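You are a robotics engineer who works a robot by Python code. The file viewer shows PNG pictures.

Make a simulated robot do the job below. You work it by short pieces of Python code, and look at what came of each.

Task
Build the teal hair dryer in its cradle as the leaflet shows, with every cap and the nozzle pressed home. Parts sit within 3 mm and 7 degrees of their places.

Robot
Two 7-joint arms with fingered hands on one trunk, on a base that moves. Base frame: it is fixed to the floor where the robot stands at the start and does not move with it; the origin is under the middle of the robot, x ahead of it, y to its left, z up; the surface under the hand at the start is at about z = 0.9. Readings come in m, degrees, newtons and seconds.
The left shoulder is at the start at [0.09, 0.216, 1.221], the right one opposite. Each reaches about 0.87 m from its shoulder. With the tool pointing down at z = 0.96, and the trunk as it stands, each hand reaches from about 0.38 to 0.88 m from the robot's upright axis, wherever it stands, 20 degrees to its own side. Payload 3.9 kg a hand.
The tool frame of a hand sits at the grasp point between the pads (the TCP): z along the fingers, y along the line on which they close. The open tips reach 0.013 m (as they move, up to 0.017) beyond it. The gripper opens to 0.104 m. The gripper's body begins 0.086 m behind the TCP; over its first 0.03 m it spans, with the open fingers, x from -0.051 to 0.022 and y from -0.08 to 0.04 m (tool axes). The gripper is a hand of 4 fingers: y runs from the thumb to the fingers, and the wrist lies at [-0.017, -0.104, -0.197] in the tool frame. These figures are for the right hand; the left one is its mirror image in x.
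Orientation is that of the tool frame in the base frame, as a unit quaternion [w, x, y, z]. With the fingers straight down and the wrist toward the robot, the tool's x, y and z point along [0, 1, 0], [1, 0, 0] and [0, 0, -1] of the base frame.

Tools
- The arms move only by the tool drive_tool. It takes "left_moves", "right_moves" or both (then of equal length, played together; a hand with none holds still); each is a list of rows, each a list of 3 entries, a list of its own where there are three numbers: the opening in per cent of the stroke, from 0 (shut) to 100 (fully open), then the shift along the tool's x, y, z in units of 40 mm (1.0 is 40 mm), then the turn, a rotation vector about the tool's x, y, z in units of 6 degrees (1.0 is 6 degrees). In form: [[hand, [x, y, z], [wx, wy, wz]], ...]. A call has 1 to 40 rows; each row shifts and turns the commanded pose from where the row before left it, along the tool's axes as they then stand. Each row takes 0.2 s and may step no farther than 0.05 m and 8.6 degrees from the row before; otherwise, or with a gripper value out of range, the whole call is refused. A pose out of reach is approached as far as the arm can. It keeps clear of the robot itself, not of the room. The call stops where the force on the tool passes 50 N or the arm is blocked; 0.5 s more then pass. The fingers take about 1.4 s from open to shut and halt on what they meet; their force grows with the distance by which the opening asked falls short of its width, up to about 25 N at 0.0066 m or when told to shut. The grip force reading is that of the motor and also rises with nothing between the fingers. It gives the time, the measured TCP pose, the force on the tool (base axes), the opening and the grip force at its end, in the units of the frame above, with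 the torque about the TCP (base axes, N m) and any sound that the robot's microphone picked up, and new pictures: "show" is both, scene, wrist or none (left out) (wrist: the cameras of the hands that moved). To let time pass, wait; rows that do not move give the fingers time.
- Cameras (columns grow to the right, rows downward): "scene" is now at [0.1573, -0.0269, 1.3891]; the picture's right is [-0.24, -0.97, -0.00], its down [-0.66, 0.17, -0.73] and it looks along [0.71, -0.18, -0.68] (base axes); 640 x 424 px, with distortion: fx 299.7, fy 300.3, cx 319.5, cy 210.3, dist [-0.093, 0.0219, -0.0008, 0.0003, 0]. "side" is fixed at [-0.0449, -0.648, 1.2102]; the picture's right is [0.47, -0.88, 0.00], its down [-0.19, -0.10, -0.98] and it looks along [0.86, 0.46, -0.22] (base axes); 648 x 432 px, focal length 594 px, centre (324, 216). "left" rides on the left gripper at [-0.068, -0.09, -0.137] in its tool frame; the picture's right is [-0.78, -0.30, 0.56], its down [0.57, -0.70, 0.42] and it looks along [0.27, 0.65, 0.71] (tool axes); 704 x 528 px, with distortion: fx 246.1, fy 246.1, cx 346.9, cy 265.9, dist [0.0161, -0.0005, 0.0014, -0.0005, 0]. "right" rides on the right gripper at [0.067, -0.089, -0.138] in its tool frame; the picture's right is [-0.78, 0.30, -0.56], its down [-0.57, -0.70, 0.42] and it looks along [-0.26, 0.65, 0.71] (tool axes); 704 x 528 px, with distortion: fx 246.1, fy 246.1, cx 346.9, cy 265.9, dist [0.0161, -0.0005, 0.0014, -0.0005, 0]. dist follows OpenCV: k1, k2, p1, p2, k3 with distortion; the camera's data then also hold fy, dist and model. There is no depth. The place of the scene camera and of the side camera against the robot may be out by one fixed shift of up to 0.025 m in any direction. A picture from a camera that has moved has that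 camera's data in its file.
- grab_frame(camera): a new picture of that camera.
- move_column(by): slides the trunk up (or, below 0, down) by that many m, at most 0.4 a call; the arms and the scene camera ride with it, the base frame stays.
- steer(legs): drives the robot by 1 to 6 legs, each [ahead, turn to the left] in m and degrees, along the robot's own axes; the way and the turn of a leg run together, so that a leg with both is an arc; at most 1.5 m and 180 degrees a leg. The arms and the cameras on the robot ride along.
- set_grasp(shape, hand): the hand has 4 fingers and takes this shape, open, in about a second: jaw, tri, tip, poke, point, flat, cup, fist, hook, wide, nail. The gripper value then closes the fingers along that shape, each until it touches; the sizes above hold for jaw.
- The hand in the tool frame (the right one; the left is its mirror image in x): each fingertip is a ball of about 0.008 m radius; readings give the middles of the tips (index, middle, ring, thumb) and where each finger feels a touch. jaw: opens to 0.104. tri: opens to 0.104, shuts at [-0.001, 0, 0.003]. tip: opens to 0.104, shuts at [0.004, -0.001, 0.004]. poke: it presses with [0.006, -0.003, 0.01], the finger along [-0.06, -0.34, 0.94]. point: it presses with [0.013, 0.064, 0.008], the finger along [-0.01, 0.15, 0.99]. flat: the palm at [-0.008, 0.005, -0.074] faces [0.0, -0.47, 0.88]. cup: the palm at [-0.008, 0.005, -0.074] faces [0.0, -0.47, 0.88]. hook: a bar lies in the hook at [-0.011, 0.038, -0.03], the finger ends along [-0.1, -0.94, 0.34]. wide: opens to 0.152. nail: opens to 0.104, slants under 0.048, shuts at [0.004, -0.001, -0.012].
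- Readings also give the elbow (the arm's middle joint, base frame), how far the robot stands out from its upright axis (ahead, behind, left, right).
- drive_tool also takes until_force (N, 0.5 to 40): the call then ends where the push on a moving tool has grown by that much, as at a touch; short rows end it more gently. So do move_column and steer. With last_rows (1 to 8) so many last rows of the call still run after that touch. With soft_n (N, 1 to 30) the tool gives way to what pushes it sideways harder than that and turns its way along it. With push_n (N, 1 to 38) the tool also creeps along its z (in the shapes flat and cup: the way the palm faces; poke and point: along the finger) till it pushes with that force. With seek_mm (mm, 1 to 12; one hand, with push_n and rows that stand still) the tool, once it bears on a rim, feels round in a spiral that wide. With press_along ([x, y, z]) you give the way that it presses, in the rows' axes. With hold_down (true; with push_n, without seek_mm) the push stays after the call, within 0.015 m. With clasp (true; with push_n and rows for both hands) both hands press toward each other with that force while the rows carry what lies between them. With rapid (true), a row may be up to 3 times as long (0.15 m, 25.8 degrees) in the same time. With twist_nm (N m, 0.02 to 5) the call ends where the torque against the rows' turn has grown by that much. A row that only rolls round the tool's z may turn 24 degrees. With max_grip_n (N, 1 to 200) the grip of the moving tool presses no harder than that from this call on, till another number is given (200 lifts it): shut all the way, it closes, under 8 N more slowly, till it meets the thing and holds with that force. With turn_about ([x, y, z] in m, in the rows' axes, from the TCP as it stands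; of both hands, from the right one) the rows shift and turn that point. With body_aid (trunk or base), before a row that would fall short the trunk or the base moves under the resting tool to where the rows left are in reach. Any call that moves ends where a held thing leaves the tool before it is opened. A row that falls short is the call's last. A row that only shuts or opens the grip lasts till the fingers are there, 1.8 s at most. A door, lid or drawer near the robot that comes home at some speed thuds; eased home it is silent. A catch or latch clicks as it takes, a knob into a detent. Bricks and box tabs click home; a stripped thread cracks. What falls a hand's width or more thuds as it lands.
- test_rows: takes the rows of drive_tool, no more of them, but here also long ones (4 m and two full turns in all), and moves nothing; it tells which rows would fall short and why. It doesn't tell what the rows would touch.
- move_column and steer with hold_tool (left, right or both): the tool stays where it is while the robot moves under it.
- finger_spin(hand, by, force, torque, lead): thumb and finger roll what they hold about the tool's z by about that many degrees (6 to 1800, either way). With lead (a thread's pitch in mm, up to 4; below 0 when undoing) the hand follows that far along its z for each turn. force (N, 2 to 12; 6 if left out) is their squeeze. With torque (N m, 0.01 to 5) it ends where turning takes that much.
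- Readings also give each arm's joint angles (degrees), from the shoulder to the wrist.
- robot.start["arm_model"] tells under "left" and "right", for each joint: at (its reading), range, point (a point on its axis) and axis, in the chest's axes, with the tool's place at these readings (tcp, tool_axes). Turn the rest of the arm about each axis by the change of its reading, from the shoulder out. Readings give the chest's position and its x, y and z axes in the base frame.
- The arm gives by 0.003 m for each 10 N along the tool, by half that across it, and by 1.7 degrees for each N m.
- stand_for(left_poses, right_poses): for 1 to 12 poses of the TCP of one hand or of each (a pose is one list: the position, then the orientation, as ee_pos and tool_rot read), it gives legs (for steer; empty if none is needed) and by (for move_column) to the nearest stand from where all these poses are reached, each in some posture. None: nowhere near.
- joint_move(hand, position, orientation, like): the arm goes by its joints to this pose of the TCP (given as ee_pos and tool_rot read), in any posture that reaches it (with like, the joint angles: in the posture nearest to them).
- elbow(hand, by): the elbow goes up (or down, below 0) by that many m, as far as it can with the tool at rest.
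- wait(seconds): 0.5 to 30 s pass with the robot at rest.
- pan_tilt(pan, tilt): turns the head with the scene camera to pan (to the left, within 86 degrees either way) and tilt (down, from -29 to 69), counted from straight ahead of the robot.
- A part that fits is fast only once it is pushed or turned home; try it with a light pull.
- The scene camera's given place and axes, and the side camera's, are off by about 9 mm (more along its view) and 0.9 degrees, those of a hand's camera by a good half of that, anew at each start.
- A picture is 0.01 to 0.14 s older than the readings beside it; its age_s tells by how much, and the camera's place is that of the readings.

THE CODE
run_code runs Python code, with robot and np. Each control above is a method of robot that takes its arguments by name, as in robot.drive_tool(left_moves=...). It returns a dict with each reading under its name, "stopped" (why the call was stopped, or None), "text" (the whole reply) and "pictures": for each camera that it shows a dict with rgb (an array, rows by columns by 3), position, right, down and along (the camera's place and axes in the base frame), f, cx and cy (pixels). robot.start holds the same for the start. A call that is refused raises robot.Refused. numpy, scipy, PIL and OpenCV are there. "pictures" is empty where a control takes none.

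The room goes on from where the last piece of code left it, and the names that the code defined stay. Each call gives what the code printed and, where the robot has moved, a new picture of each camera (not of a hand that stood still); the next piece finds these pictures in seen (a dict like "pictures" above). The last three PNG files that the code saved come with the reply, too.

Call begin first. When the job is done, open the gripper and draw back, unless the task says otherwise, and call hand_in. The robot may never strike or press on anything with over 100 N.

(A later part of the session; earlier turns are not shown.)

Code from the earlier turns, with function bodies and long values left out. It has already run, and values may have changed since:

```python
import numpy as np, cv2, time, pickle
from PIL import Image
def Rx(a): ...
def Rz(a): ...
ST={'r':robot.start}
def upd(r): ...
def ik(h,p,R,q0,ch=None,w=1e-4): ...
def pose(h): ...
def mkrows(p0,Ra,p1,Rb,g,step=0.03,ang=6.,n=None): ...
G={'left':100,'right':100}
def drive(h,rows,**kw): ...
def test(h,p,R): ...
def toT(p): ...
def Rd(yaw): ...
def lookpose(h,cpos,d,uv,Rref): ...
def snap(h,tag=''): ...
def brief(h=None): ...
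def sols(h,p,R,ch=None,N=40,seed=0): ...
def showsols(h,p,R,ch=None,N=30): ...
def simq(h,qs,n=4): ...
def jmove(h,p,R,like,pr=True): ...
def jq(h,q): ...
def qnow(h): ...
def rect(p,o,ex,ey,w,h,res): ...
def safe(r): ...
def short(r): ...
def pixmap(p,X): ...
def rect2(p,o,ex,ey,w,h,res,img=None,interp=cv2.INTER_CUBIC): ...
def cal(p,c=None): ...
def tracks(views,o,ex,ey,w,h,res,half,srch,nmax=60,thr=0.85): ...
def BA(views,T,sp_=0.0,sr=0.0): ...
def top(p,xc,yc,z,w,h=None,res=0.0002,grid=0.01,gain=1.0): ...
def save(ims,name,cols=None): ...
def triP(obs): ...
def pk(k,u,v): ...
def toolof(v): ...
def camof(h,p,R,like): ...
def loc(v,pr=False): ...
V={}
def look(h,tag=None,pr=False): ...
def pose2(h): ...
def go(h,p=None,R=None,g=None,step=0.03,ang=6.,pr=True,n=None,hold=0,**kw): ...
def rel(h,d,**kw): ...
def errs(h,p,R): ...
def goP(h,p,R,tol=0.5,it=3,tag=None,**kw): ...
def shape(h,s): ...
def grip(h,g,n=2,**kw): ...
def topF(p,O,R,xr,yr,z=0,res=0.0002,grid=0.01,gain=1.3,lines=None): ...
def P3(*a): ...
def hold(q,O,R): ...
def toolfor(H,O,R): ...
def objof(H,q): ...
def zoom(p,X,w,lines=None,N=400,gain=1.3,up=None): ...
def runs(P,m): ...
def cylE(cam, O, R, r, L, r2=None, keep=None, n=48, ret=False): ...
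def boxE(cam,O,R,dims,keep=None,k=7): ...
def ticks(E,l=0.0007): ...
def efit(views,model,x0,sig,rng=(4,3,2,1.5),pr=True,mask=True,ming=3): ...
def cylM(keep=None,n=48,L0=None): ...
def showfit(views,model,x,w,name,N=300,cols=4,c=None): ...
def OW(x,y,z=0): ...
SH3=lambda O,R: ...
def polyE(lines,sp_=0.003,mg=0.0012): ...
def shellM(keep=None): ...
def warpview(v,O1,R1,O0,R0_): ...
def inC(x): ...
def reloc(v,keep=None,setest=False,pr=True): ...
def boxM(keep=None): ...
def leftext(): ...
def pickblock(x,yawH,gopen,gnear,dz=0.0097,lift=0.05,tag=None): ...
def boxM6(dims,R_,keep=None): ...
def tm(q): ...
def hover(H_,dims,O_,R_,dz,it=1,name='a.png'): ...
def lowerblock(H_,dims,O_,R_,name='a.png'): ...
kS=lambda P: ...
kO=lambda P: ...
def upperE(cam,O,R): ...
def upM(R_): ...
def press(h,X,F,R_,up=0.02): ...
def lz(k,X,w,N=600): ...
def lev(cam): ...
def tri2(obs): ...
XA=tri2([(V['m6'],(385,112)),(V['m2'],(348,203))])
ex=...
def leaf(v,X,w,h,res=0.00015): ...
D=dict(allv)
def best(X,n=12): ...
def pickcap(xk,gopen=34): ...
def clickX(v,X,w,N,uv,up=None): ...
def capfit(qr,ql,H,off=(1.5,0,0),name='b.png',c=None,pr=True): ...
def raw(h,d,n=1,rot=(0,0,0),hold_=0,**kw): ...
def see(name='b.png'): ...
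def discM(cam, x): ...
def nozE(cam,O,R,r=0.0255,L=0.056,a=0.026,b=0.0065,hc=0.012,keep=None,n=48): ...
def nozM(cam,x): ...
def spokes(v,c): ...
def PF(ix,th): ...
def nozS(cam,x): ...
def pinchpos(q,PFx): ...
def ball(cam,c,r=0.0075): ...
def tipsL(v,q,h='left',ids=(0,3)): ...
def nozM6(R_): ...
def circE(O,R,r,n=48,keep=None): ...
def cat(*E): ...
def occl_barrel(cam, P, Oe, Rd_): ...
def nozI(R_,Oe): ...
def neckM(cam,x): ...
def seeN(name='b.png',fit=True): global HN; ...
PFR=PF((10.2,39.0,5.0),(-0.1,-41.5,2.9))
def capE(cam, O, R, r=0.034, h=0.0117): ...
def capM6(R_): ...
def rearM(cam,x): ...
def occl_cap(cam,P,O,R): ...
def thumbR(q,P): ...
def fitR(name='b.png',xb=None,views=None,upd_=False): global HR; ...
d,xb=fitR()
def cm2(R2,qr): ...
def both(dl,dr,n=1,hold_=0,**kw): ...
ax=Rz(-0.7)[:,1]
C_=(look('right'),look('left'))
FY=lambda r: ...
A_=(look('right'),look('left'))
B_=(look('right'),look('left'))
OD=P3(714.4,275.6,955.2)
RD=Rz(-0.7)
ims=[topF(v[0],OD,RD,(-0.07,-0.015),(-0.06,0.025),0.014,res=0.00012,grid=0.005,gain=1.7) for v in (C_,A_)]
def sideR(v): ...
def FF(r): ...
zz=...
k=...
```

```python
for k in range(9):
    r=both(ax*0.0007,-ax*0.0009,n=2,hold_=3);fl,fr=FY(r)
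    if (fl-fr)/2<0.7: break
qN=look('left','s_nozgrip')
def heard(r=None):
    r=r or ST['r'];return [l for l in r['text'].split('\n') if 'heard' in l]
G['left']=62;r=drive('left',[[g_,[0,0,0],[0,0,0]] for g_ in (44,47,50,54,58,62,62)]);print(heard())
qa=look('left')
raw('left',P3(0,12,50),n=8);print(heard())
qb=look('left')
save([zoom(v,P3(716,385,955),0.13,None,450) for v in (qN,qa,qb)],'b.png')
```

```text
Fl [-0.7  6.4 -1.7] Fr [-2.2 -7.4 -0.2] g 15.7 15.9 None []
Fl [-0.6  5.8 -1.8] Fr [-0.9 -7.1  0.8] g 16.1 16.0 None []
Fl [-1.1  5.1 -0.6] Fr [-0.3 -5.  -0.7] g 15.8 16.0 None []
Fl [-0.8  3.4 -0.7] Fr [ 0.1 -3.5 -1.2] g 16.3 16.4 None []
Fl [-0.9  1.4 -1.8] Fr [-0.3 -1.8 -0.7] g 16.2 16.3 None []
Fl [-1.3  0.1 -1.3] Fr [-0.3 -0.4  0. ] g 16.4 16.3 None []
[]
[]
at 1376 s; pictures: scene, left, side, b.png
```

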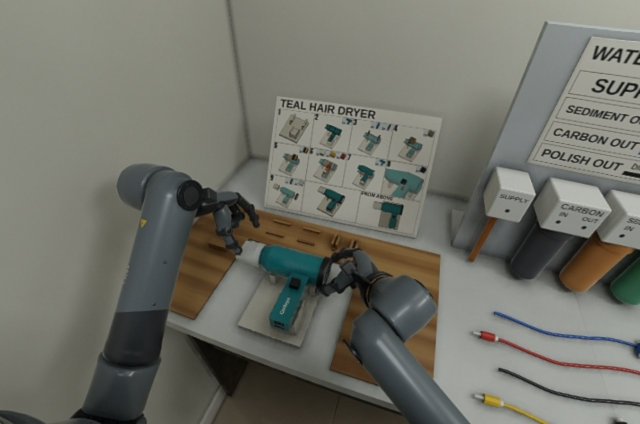

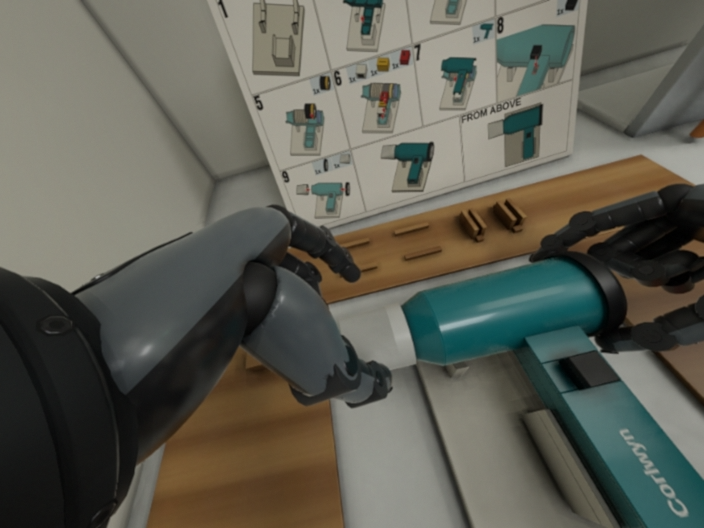

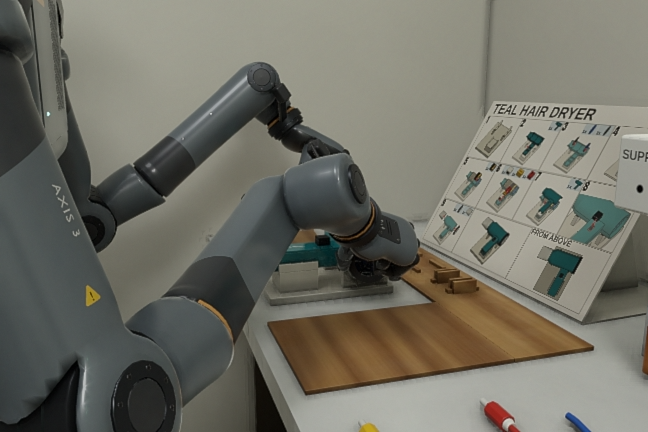

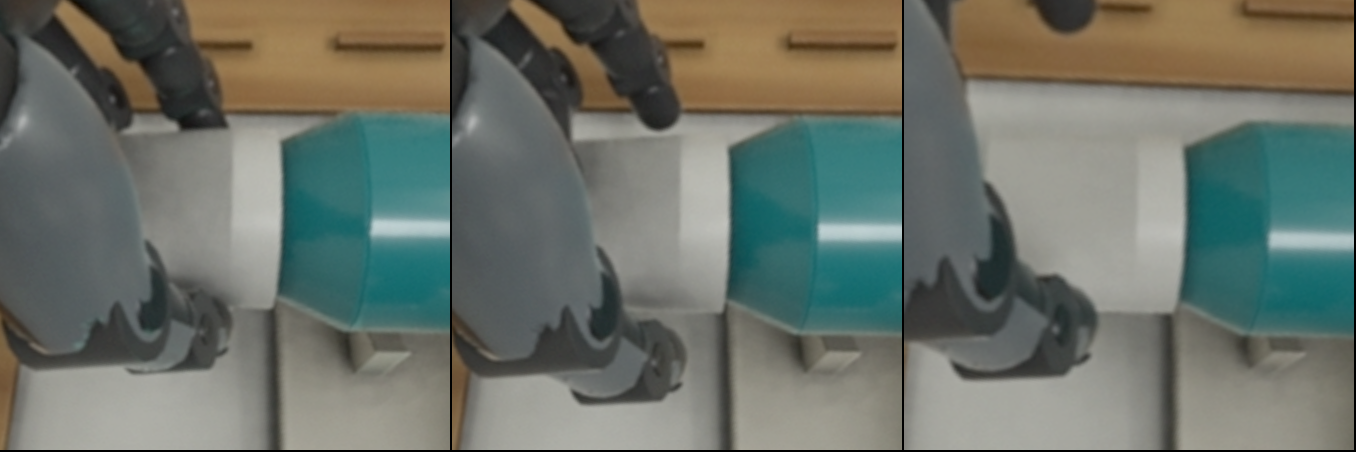

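```python
go('left',P3(716,370,1040),Rx(-10)@Rd(-15),step=0.012,ang=4,pr=False)
shape('left','poke')
def poke(X,F,R_,up=0.012):
    pt=np.array(X)-R_@np.array([-0.007,0.004,0.0125])
    go('left',pt+[0,0,0.035],R_,step=0.012,ang=4,pr=False)
    q=goP('left',pt+[0,0,up],R_,it=2,step=0.008)
    raw('left',P3(0,0,-up*1000+3),n=3,until_force=3);h1=heard()
    r=raw('left',P3(0,0,-14),n=14,until_force=F);h2=heard();print('press',h1,h2,r['stopped'] is not None,np.round(FF(ST['r'])[0],1),np.round(FF(ST['r'])[1],1),ST['r'].get('left_touch'))
    q=look('left');print('tip z',round(q['tp'][2]*1000-12.7,1));v=look('right')
    raw('left',P3(0,0,20),n=5);print(heard())
    return q,v
q1,v1=poke(P3(714.6,297,986),14,Rd(-30))
save([zoom(v1,P3(700,270,965),0.16,None,600,gain=1.5),sideR(v1)],'b.png')
```

```text
left at [ 714.3  305.1 1011. ] err [ 0.4 -0.  -0.5] [-0.09  0.09  0.13] it 1 n 142 F [0.4 0.7 0.7] w 0.0 elb [0.35 0.44 1.02]
press [] ['heard: snap'] True [-0.4 -0.1  0.6] [-0.3 -0.4  0.6] [[-0.0052, 0.0021, 0.0105], None, None, None]
tip z 986.1
[]
at 1388 s; pictures: scene, left, side, b.png
```

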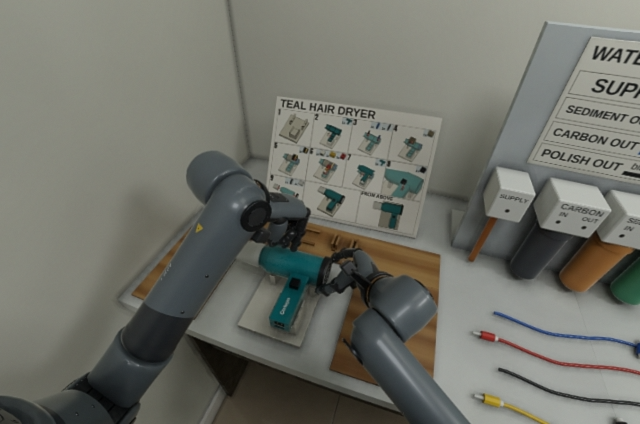

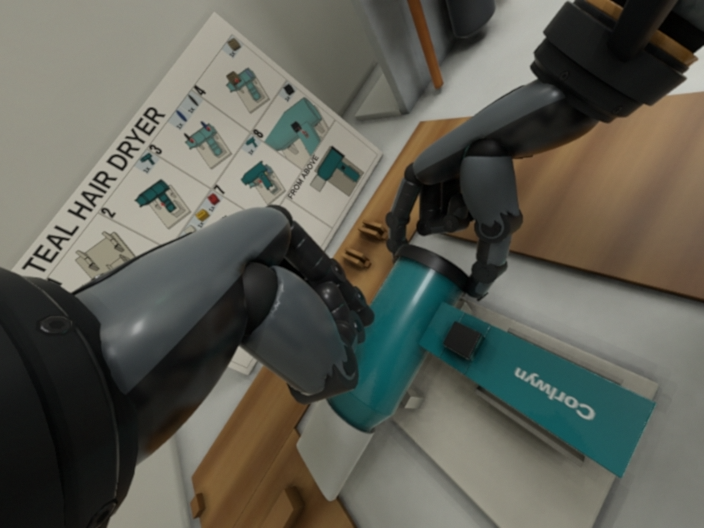

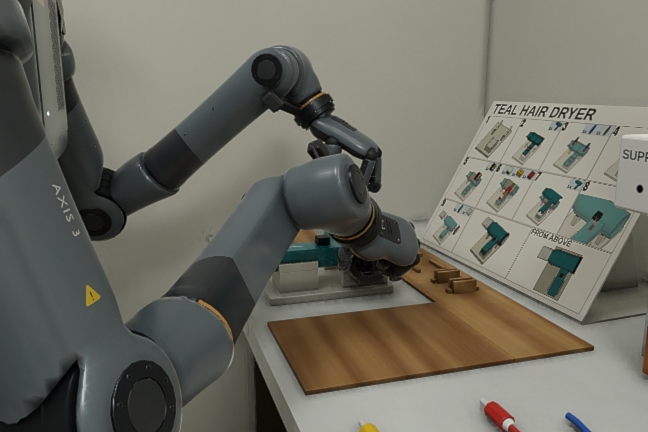

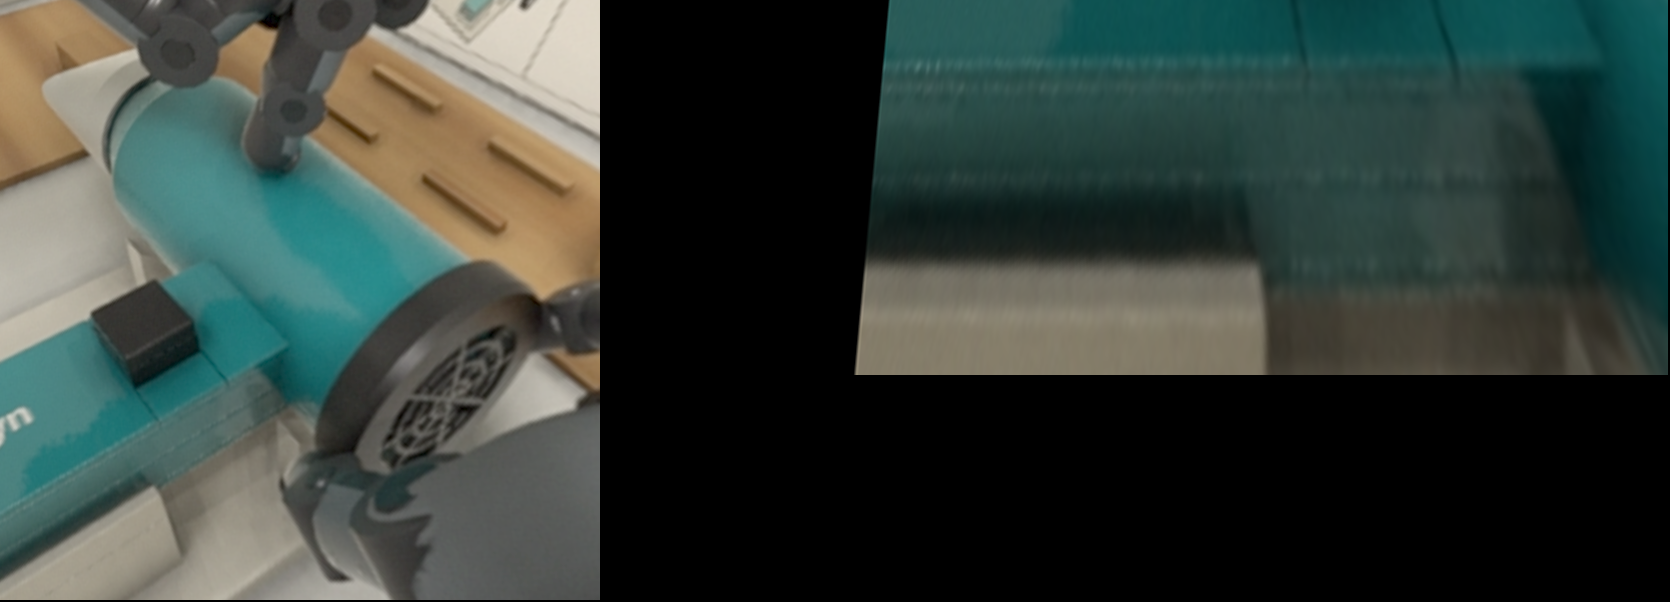

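```python
raw('left',P3(0,0,-16),n=4,until_force=3)
for k in range(12):
    r=both(P3(0,0,-1.0),[0,0,0],n=1,hold_=2)
    if FF(r)[0][2]>9: break
def Fr(d,n=1,hold_=7):
    p,R=pose('right');s=R.T@np.array(d,float)/n/0.04
    upd(robot.drive_tool(right_moves=[[0,list(map(float,s)),[0,0,0]]]*n+[[0,[0,0,0],[0,0,0]]]*hold_));r=ST['r']
    if heard(): print(heard())
    return FF(r)[1]
Fr(-ax*0.0008)
def probe(i,sg,lim=1.8):
    e=np.eye(3)[i]*sg;out=[]
    for k in range(7):
        f=Fr(e*0.0007);q=look('right');out.append((round(pinchpos(q,PFR)[i],1),round(f[i]-(-0.3 if i==2 else 0),1)))
        if -out[-1][1]*sg>lim: break
    print('XYZ'[i],sg,out);Fr(-e*0.0007*(k+1),n=3,hold_=1);return out
print(np.round(pinchpos(look('right'),PFR),1))
pr_=[probe(i,s) for i in (2,0) for s in (-1,1)]
print(np.round(pinchpos(look('right'),PFR),1),np.round(FF(ST['r'])[0],1))
```

```text
Fl [0.8 0.3 0.2] Fr [ 0.1 -0.1 -0.8] g 0.1 16.0 None []
Fl [0.4 0.3 0. ] Fr [-0.2 -0.1 -0.4] g 0.0 16.1 None []
Fl [ 0.1 -0.6  0.1] Fr [ 0.3 -0.3  0.5] g 0.1 15.8 None []
Fl [-0.1 -0.2  0.6] Fr [0.4 0.1 0.3] g 0.0 16.0 None []
Fl [ 0.3 -0.8  5. ] Fr [-0.6 -0.3 -0.4] g 0.0 16.2 None []
Fl [-0.4  1.4  3.3] Fr [-0.4 -0.5  0. ] g 0.0 16.1 None []
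Fl [-0.3  0.3  6.2] Fr [ 0.6  0.3 -0.2] g 0.0 16.2 None []
Fl [-1.1 -0.5  6.9] Fr [ 0.1  0.6 -0.6] g 0.1 16.3 None []
Fl [-0.5  1.   9. ] Fr [-0.4 -0.2 -0.1] g 0.1 16.3 None []
Fl [-2.3  1.3 12.1] Fr [ 0.7 -0.3 -0.6] g 0.0 16.2 None []
[714.  231.1 951. ]
Z -1 [(np.float64(950.5), np.float64(0.7)), (np.float64(949.0), np.float64(3.1))]
Z 1 [(np.float64(950.8), np.float64(-0.5)), (np.float64(950.9), np.float64(-0.7)), (np.float64(952.1), np.float64(-1.3)), (np.float64(952.5), np.float64(-1.1)), (np.float64(952.5), np.float64(-2.9))]
X -1 [(np.float64(714.2), np.float64(-0.9)), (np.float64(713.6), np.float64(-0.1)), (np.float64(712.7), np.float64(1.4)), (np.float64(712.4), np.float64(1.8)), (np.float64(711.5), np.float64(1.7)), (np.float64(711.5), np.float64(2.3))]
X 1 [(np.float64(714.9), np.float64(-0.2)), (np.float64(715.5), np.float64(-1.0)), (np.float64(716.4), np.float64(-1.6)), (np.float64(716.5), np.float64(-2.3))]
[715.6 231.3 950.4] [-0.9 -0.2  2.6]
at 1436 s; pictures: scene, left, side
```

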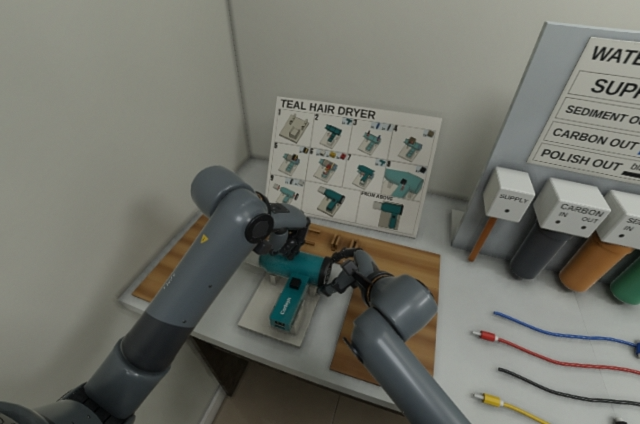

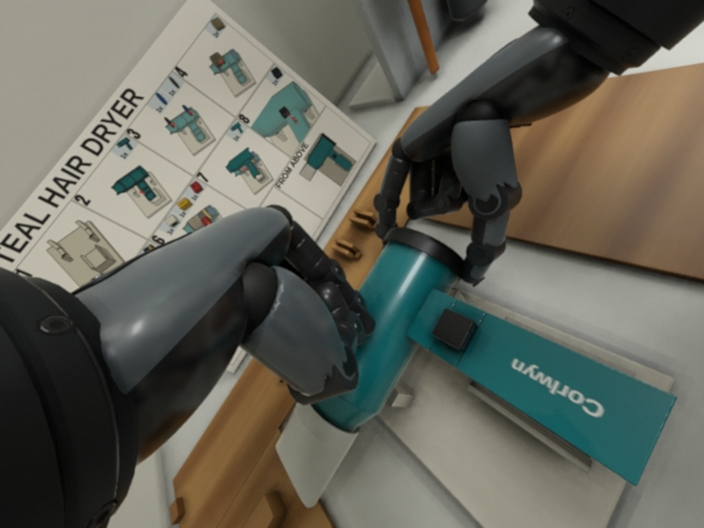

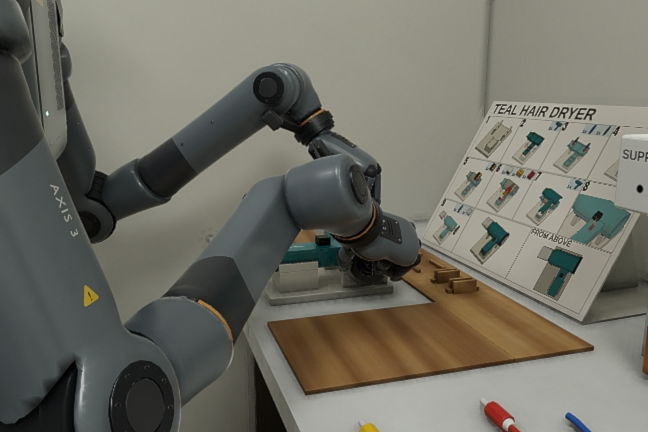

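```python
r=drive('left',[[G['left'],[0,0,0],[0,0,0]]]*4,push_n=12,hold_down=True,press_along=[0,0,1]);print(np.round(FF(ST['r'])[0],1),heard(),ST['r']['stopped'])
for k in range(3):
    p=pinchpos(look('right'),PFR);d=np.array([714.2-p[0],0,951.0-p[2]]);print(np.round(p,1))
    if np.abs(d).max()<0.45: break
    print(np.round(Fr(d/1000,hold_=3),1))
for k in range(9):
    f=Fr(ax*0.001,n=2,hold_=3);print(k,np.round(f,1),np.round(FF(ST['r'])[0],1),np.round(pinchpos(look('right'),PFR),1))
    if heard() or f[1]<-8: break
qr=look('right');ql=look('left')
save([zoom(v,P3(713,232,955),0.11,None,550,gain=1.6) for v in (qr,ql)],'b.png')
```

```text
[ 3.2 -0.9 10.8] [] None
[715.6 230.8 950. ]
[ 1.2 -0.1 -1.8]
[713.4 231.2 951.2]
[ 0.3 -0.2 -1.7]
[713.8 231.1 951.3]
0 [-0.3 -0.7  0.3] [ 0.7 -1.3 10.4] [713.5 231.9 951.3]
1 [-0.1 -0.3 -0.2] [ 0.1 -0.2 11.6] [713.5 231.8 951.2]
2 [ 0.1 -1.  -0.8] [-0.1 -0.1 11.7] [713.5 233.  951. ]
3 [ 0.5 -3.5 -1. ] [ 1.   0.5 11.4] [713.5 233.5 951.3]
4 [-0.1 -5.4 -0.2] [ 0.8  1.2 11.5] [713.7 233.8 951. ]
5 [-1.3 -6.6  0.1] [ 0.4  3.5 11.6] [713.9 234.5 951.1]
6 [-0.2 -6.6 -0.3] [ 0.8  2.6 11.9] [713.8 234.6 951. ]
7 [-1.5 -7.5 -0.2] [ 2.2  3.9 11.7] [714.2 234.7 951. ]
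8 [ 0.8 -8.4 -0.1] [ 1.1  3.2 11.2] [714.1 235.5 950.9]
at 1450 s; pictures: scene, right, side, b.png
```

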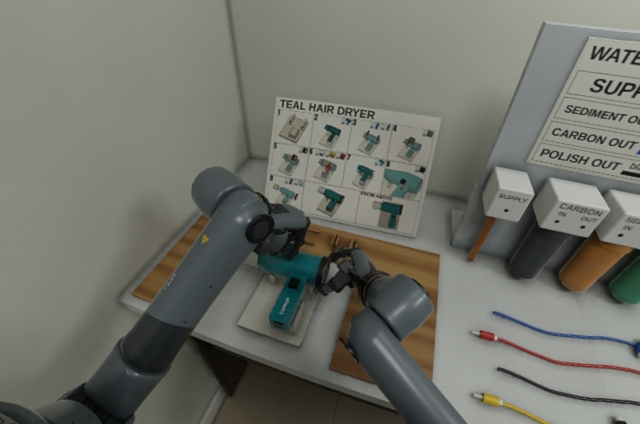

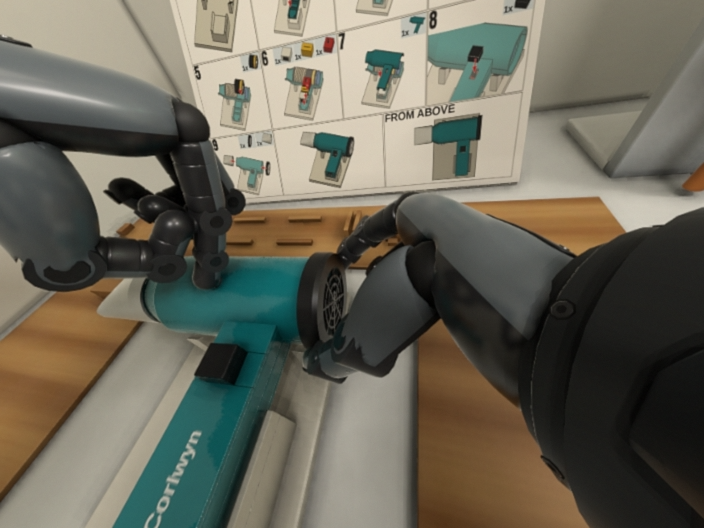

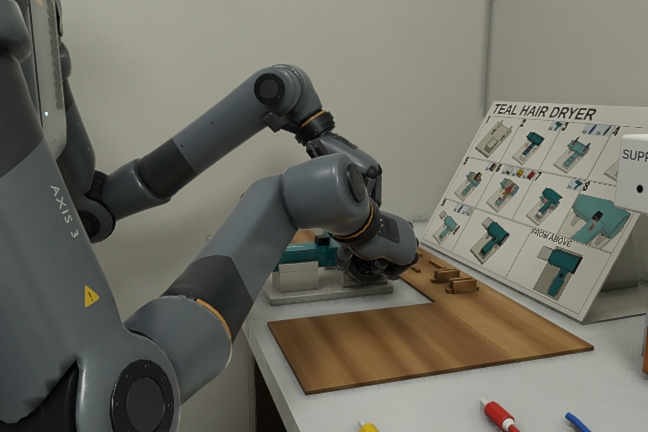

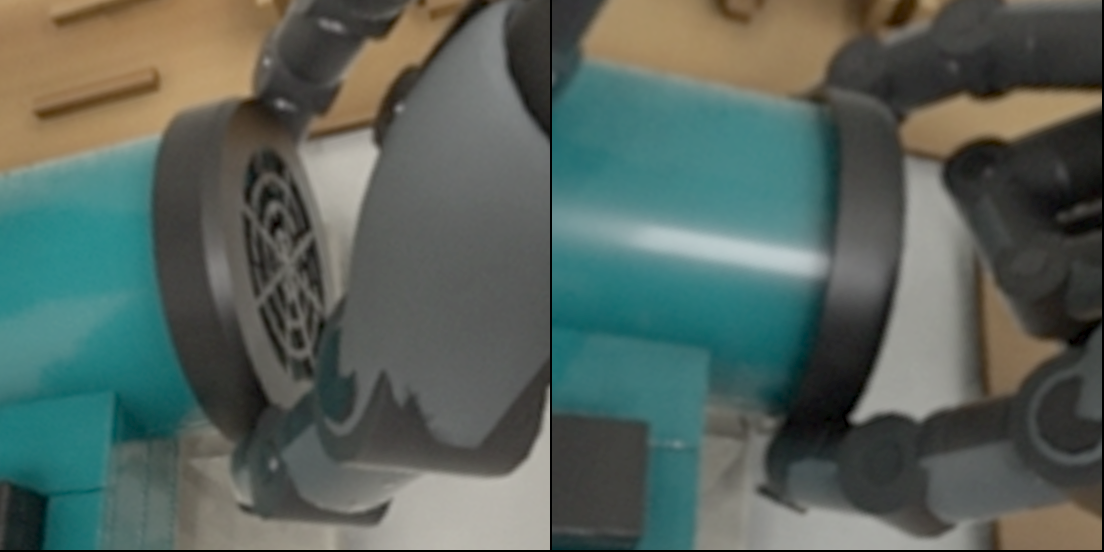

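```python
import inspect
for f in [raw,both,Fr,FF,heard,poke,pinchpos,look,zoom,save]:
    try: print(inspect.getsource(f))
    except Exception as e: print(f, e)
r=robot.wait(seconds=0.5)
print(r['text'])
```

```text
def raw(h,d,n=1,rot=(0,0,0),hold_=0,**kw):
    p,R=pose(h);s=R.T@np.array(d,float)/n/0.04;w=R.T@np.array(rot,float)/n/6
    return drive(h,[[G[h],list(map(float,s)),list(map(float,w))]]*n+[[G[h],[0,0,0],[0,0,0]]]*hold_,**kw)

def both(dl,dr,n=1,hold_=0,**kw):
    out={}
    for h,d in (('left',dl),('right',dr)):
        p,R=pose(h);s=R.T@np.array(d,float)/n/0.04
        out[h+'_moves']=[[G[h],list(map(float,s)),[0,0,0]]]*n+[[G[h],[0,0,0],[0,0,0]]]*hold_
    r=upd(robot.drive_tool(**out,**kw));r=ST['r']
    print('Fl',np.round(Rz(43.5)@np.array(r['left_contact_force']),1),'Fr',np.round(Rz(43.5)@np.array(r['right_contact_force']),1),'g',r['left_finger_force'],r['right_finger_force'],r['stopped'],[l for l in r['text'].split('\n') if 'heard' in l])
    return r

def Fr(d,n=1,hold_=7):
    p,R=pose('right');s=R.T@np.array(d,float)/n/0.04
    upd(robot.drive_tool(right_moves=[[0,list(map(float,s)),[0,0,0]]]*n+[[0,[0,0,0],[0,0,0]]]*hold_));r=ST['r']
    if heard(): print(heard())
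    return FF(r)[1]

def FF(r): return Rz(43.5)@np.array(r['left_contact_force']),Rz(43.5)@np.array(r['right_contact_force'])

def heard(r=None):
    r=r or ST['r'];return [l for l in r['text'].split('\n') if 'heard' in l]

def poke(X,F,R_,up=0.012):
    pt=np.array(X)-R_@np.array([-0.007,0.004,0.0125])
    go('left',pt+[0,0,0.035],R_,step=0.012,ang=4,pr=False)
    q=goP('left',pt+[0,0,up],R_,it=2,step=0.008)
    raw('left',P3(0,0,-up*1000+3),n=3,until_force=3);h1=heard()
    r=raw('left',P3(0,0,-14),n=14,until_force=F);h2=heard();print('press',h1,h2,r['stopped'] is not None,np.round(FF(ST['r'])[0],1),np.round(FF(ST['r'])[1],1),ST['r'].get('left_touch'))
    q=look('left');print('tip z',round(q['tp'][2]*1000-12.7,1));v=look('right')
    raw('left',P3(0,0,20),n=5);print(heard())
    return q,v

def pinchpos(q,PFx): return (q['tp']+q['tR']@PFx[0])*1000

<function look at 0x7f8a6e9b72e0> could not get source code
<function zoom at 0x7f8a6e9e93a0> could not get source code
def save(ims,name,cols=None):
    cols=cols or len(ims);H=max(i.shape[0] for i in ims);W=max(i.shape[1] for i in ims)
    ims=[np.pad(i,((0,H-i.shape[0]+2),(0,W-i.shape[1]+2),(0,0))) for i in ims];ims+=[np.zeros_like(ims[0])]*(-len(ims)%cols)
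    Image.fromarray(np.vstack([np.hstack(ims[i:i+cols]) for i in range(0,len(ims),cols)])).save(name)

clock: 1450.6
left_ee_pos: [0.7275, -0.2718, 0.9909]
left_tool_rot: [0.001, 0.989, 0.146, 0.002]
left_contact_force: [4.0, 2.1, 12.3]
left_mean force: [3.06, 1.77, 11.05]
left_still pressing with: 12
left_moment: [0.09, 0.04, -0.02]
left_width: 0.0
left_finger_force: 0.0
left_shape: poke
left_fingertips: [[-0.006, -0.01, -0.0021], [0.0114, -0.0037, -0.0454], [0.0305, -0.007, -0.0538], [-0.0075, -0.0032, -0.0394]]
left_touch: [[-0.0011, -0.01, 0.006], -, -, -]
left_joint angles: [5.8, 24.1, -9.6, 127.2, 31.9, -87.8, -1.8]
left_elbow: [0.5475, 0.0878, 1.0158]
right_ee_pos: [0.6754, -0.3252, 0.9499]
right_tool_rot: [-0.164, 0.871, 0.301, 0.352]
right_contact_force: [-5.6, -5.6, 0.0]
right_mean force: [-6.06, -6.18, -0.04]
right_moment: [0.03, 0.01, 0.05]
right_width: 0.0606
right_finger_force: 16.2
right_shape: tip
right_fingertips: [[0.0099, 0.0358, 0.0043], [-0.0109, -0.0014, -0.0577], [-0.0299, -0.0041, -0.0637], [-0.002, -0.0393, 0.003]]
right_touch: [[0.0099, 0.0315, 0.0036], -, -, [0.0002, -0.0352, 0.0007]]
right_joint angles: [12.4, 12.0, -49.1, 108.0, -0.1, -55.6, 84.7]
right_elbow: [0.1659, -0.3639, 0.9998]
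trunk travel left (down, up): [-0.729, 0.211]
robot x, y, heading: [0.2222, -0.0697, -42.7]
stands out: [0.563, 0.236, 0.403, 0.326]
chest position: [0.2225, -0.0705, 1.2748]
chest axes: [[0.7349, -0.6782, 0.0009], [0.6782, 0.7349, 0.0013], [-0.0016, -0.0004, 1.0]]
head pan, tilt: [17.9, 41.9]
at 1451 s; pictures: scene, side
```

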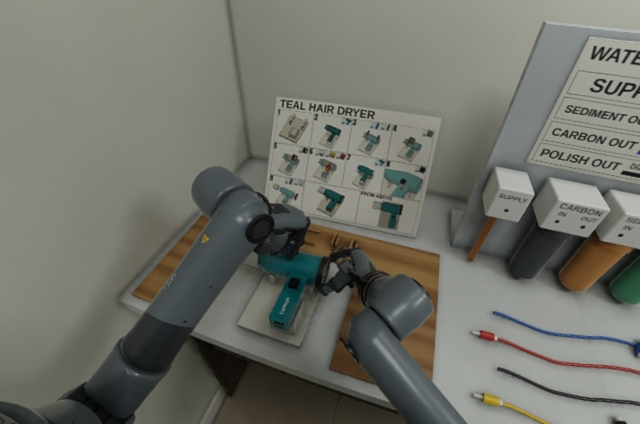

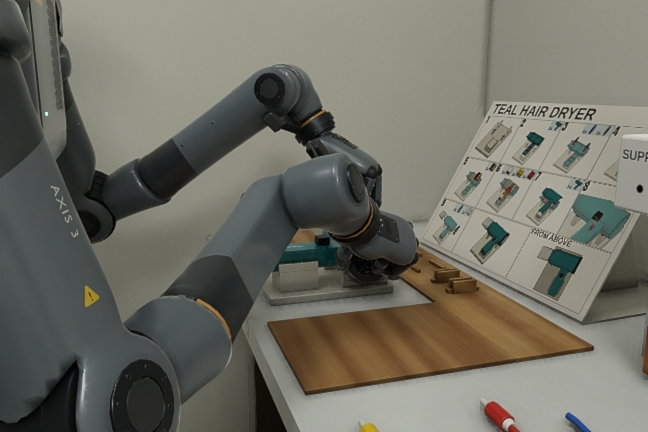

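```python
v=look('right');q=look('left')
Image.fromarray(v['rgb']).resize((1408,1056),Image.LANCZOS).save('a.png')
Image.fromarray(q['rgb']).resize((1408,1056),Image.LANCZOS).save('b.png')
print(sorted(V.keys()))
```

```text
['b1', 'b2', 'b3', 'b4', 'b5', 'b6', 'b7', 'b8', 'c1', 'd1', 'd2', 'd3', 'e1', 'e2', 'e3', 'e4', 'f1', 'f2', 'f3', 'f4', 'g2', 'g3', 'g4', 'g5', 'g6', 'g7', 'g8', 'g9', 'h1', 'h2', 'h3', 'h4', 'h5', 'h6', 'h7', 'i1', 'j1', 'j2', 'j3', 'j4', 'k1', 'k2', 'k3', 'k4', 'k5', 'l1', 'l2', 'l3', 'l4', 'm1', 'm10', 'm11', 'm12', 'm13', 'm14', 'm15', 'm16', 'm17', 'm18', 'm2', 'm3', 'm4', 'm5', 'm6', 'm7', 'm8', 'm9', 'n1', 'n10', 'n11', 'n12', 'n13', 'n14', 'n2', 'n3', 'n4', 'n5', 'n6', 'n7', 'n8', 'n9', 'o1', 'o2', 'o3', 'o4', 'o5', 'p1', 'p10', 'p11', 'p12', 'p2', 'p3', 'p4', 'p5', 'p6', 'p7', 'p8', 'p9', 'q1', 'q2', 'r1', 'r2', 'r3', 'r4', 'r5', 'r6', 'r7', 'r8', 'r9', 's1', 's2', 's3', 's4', 's5', 's6', 's7', 's8', 's9', 's_nozgrip', 'u1', 'u10', 'u11', 'u12', 'u2', 'u3', 'u4', 'u5', 'u6', 'u7', 'u8', 'u9', 'w1', 'w2', 'w3', 'w4', 'w5', 'w6']
at 1451 s; pictures: a.png, b.png
```

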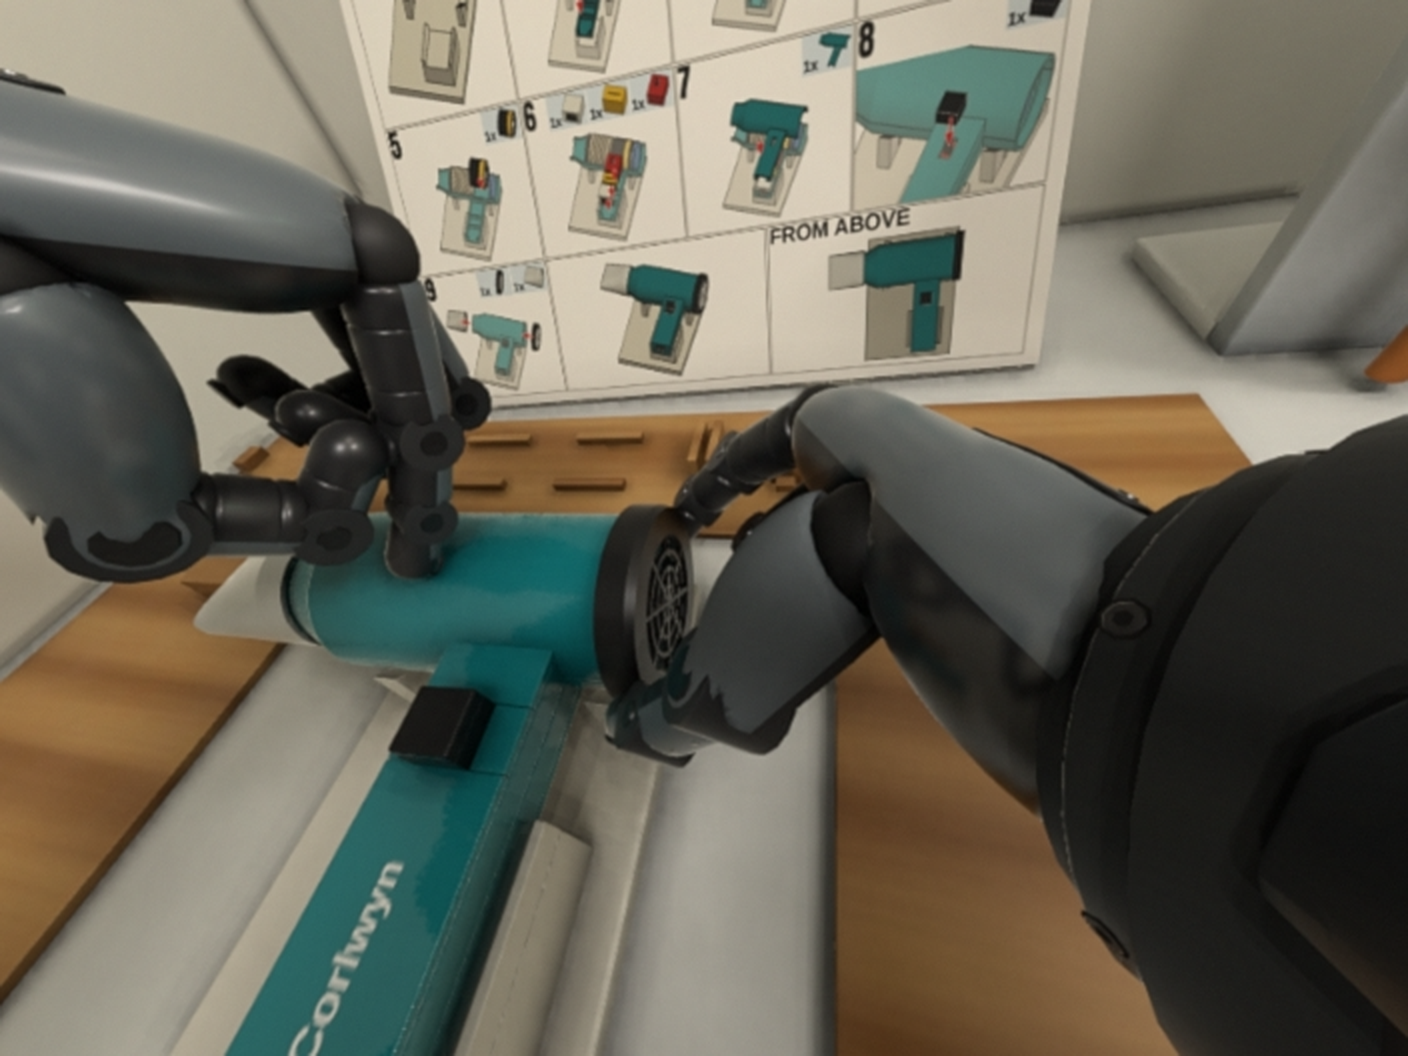

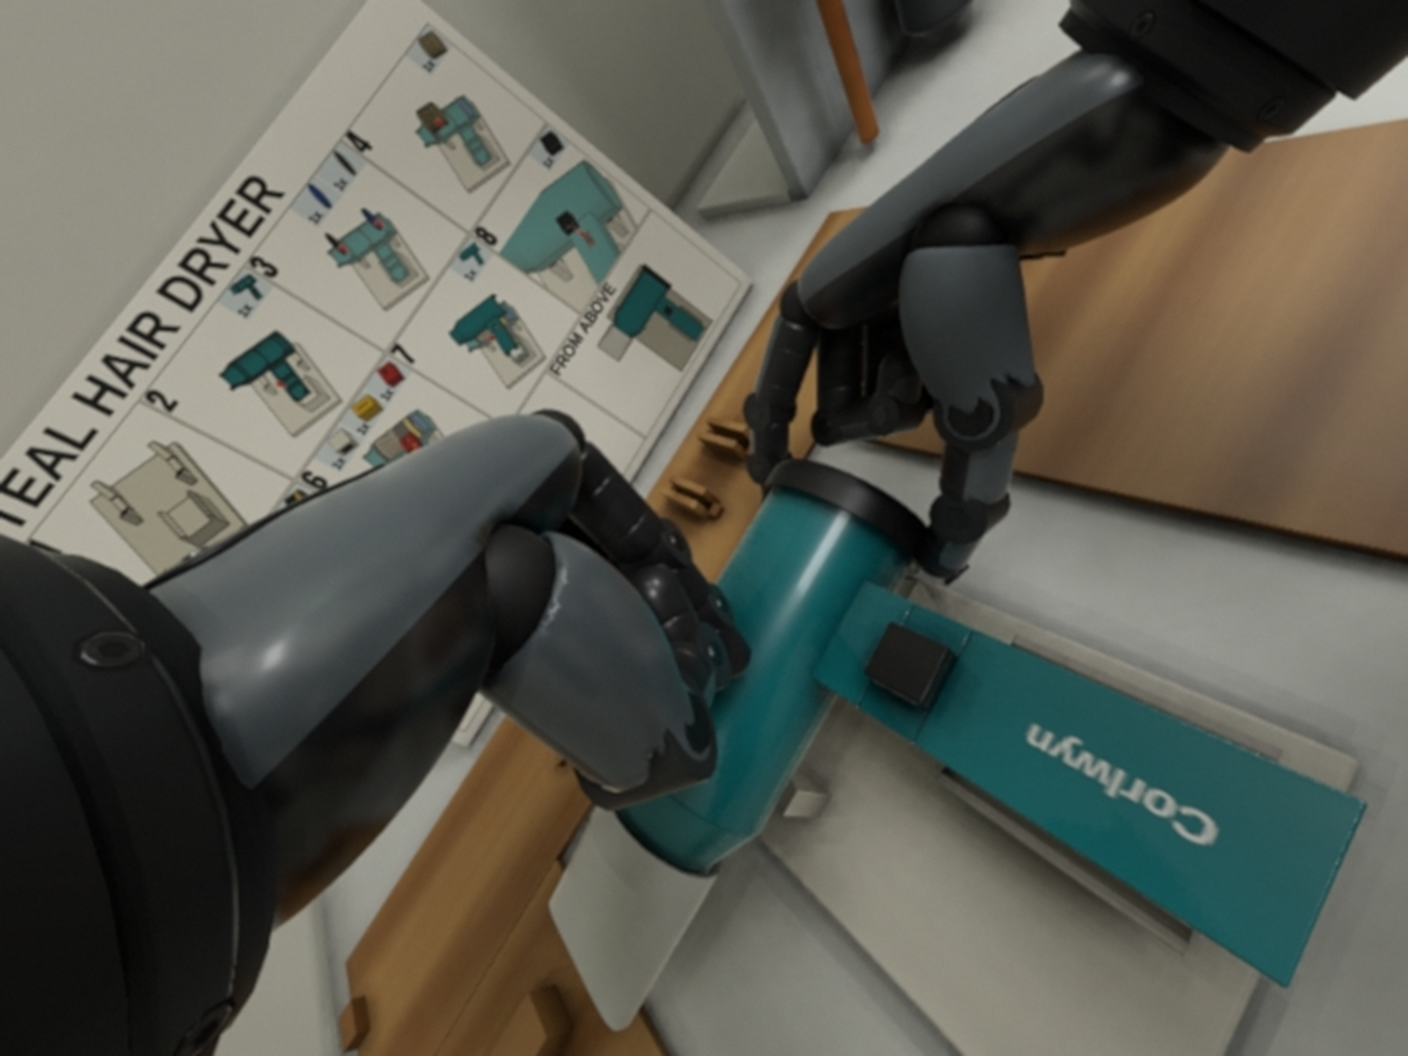

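```python
for i in range(6):
    F=Fr(P3(0,1,0),n=1,hold_=5)
    p,R=pose('right');r=ST['r']
    print(i,np.round(F,1),np.round(FF(r)[0],1),np.round((p+R@PFR[0])*1000,1),r['right_width'],heard())
    if heard() or abs(F[1])>15: break
```

```text
0 [ -1.2 -10.1   0.3] [ 2.   2.6 12.1] [713.5 235.8 950.8] 0.0606 []
['heard: snap']
1 [ -1.  -12.4  -1.3] [ 2.   3.6 12.4] [713.1 236.1 951.2] 0.0604 ['heard: snap']
at 1453 s; pictures: scene, side
```

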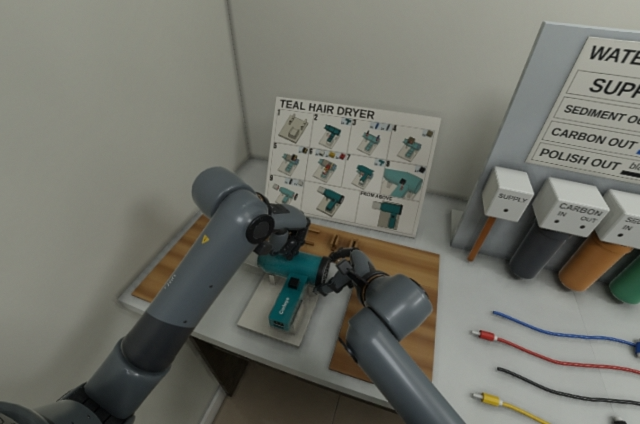

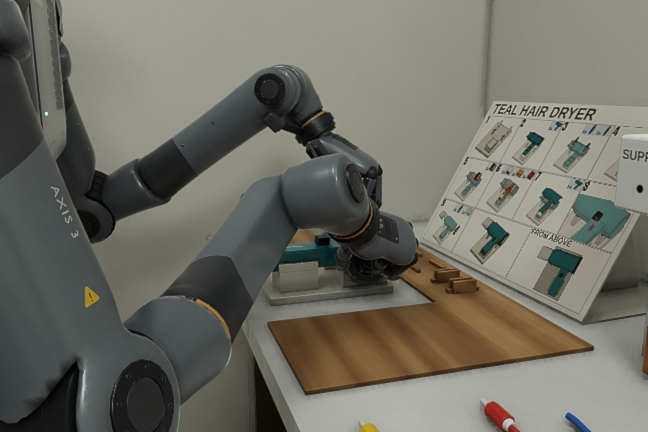

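```python
for i in range(14):
    F=Fr(P3(0,-1,0),n=1,hold_=4)
    p,R=pose('right');r=ST['r']
    print(i,np.round(F,1),np.round(FF(r)[0],1),np.round((p+R@PFR[0])*1000,1),r['right_width'],heard())
    if F[1]>2.2: break
v=look('right');q=look('left')
save([v['rgb'],q['rgb']],'a.png')
```

```text
0 [ -0.8 -10.7   0.2] [ 1.4  2.9 12.1] [712.8 235.8 950.9] 0.0604 []
1 [ 0.4 -9.8 -1.3] [ 1.4  3.4 13.1] [713.6 236.  950.8] 0.0607 []
2 [ 0.9 -7.2 -1.6] [ 2.1  1.7 12.5] [713.6 235.7 950.7] 0.0607 []
3 [ 0.9 -6.5 -1.5] [ 1.3  2.7 12. ] [713.5 235.7 950.7] 0.0607 []
4 [ 0.6 -6.9 -1.3] [ 1.   2.4 12.9] [713.6 235.6 950.7] 0.0607 []
5 [-0.2 -3.8 -2.2] [ 1.6  1.1 12.6] [713.6 235.3 950.6] 0.0608 []
6 [-0.6 -3.3 -1.1] [ 0.8  1.5 11.8] [713.2 234.8 950.2] 0.0608 []
7 [-0.5 -1.5 -1.5] [ 1.2  1.2 11.9] [713.3 234.5 950.2] 0.0607 []
8 [ 0.7  1.  -2.3] [ 1.2 -0.2 12. ] [713.8 233.9 950.1] 0.0611 []
9 [ 0.8  2.6 -1.9] [ 0.6  0.2 13. ] [713.6 233.8 950.1] 0.0611 []
at 1464 s; pictures: scene, side, a.png
```

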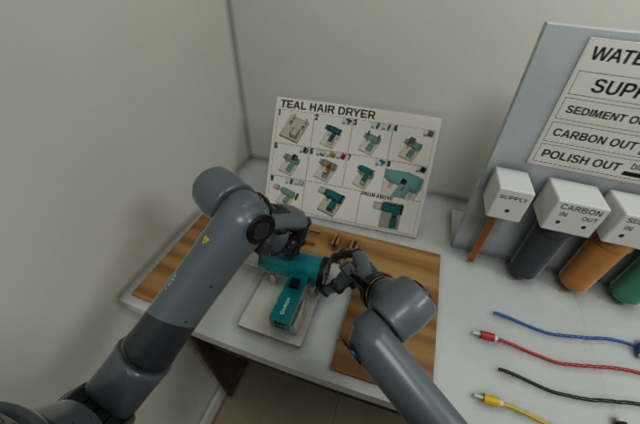

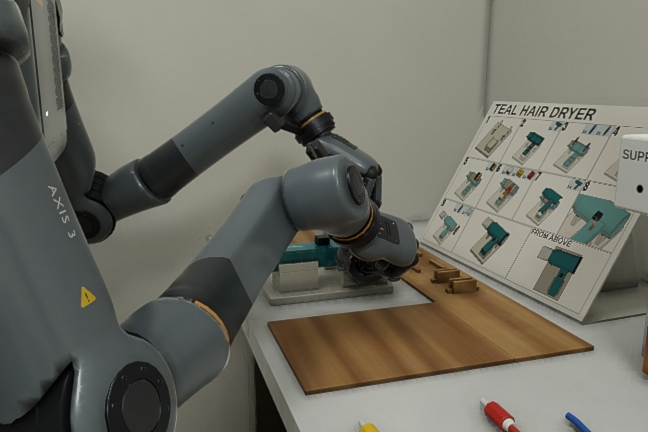

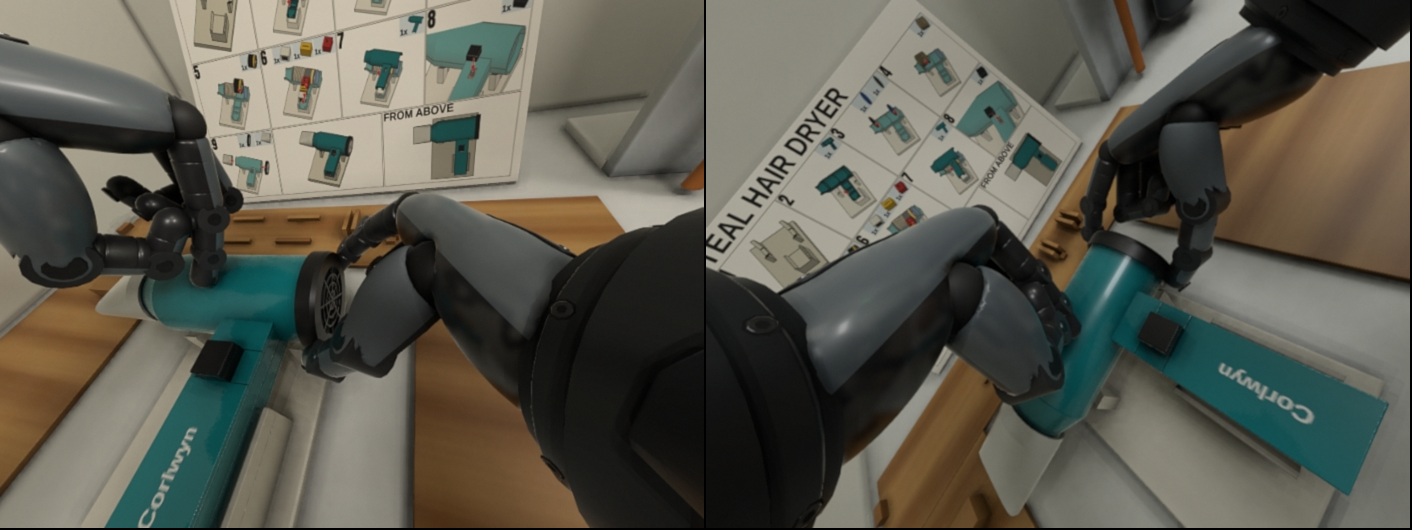

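```python
F=Fr(P3(0,-1,0),n=1,hold_=7);p,R=pose('right');print(np.round(F,1),np.round((p+R@PFR[0])*1000,1),heard())
F=Fr(P3(0,2.3,0.8),n=2,hold_=7);p,R=pose('right');print(np.round(F,1),np.round((p+R@PFR[0])*1000,1),heard())
print(G)
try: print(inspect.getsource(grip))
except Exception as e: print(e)
```

```text
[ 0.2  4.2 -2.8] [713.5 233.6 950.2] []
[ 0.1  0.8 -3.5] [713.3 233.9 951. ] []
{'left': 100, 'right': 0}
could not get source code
at 1468 s; pictures: scene, side
```

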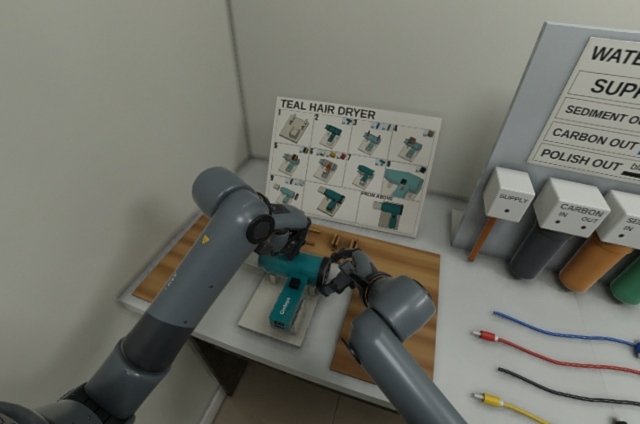

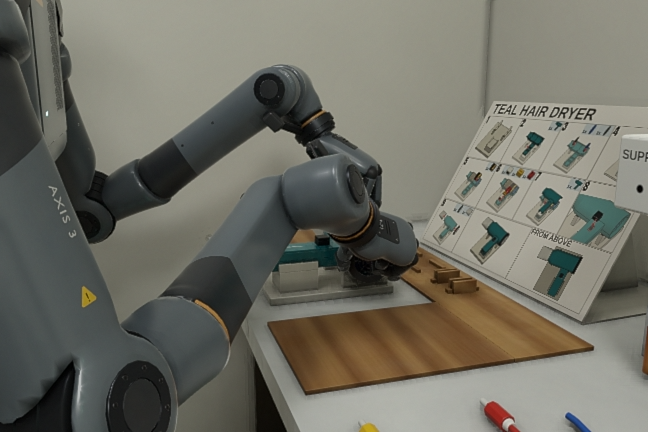

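```python
F=Fr(P3(0,0,-2),n=2,hold_=6);print(np.round(F,1),heard())
rows=[[g,[0,0,0],[0,0,0]] for g in (55,58,61,64,67,70,73,76,76,76)]
upd(robot.drive_tool(right_moves=rows));G['right']=76
r=ST['r'];print(r['right_width'],r['right_touch'],np.round(FF(r),1),heard())
v=look('right')
raw('right',P3(0,-20,10),n=8,until_force=4);print(heard(),ST['r']['stopped'],ST['r']['right_touch'])
v2=look('right')
save([v['rgb'],v2['rgb']],'a.png')
```

```text
[0.1 1.1 1.9] []
Traceback (most recent call last):
  File "code177", line 5, in <module>
    r=ST['r'];print(r['right_width'],r['right_touch'],np.round(FF(r),1),heard())
                                     ~^^^^^^^^^^^^^^^
KeyError: 'right_touch'
at 1472 s; pictures: scene, right, side
```

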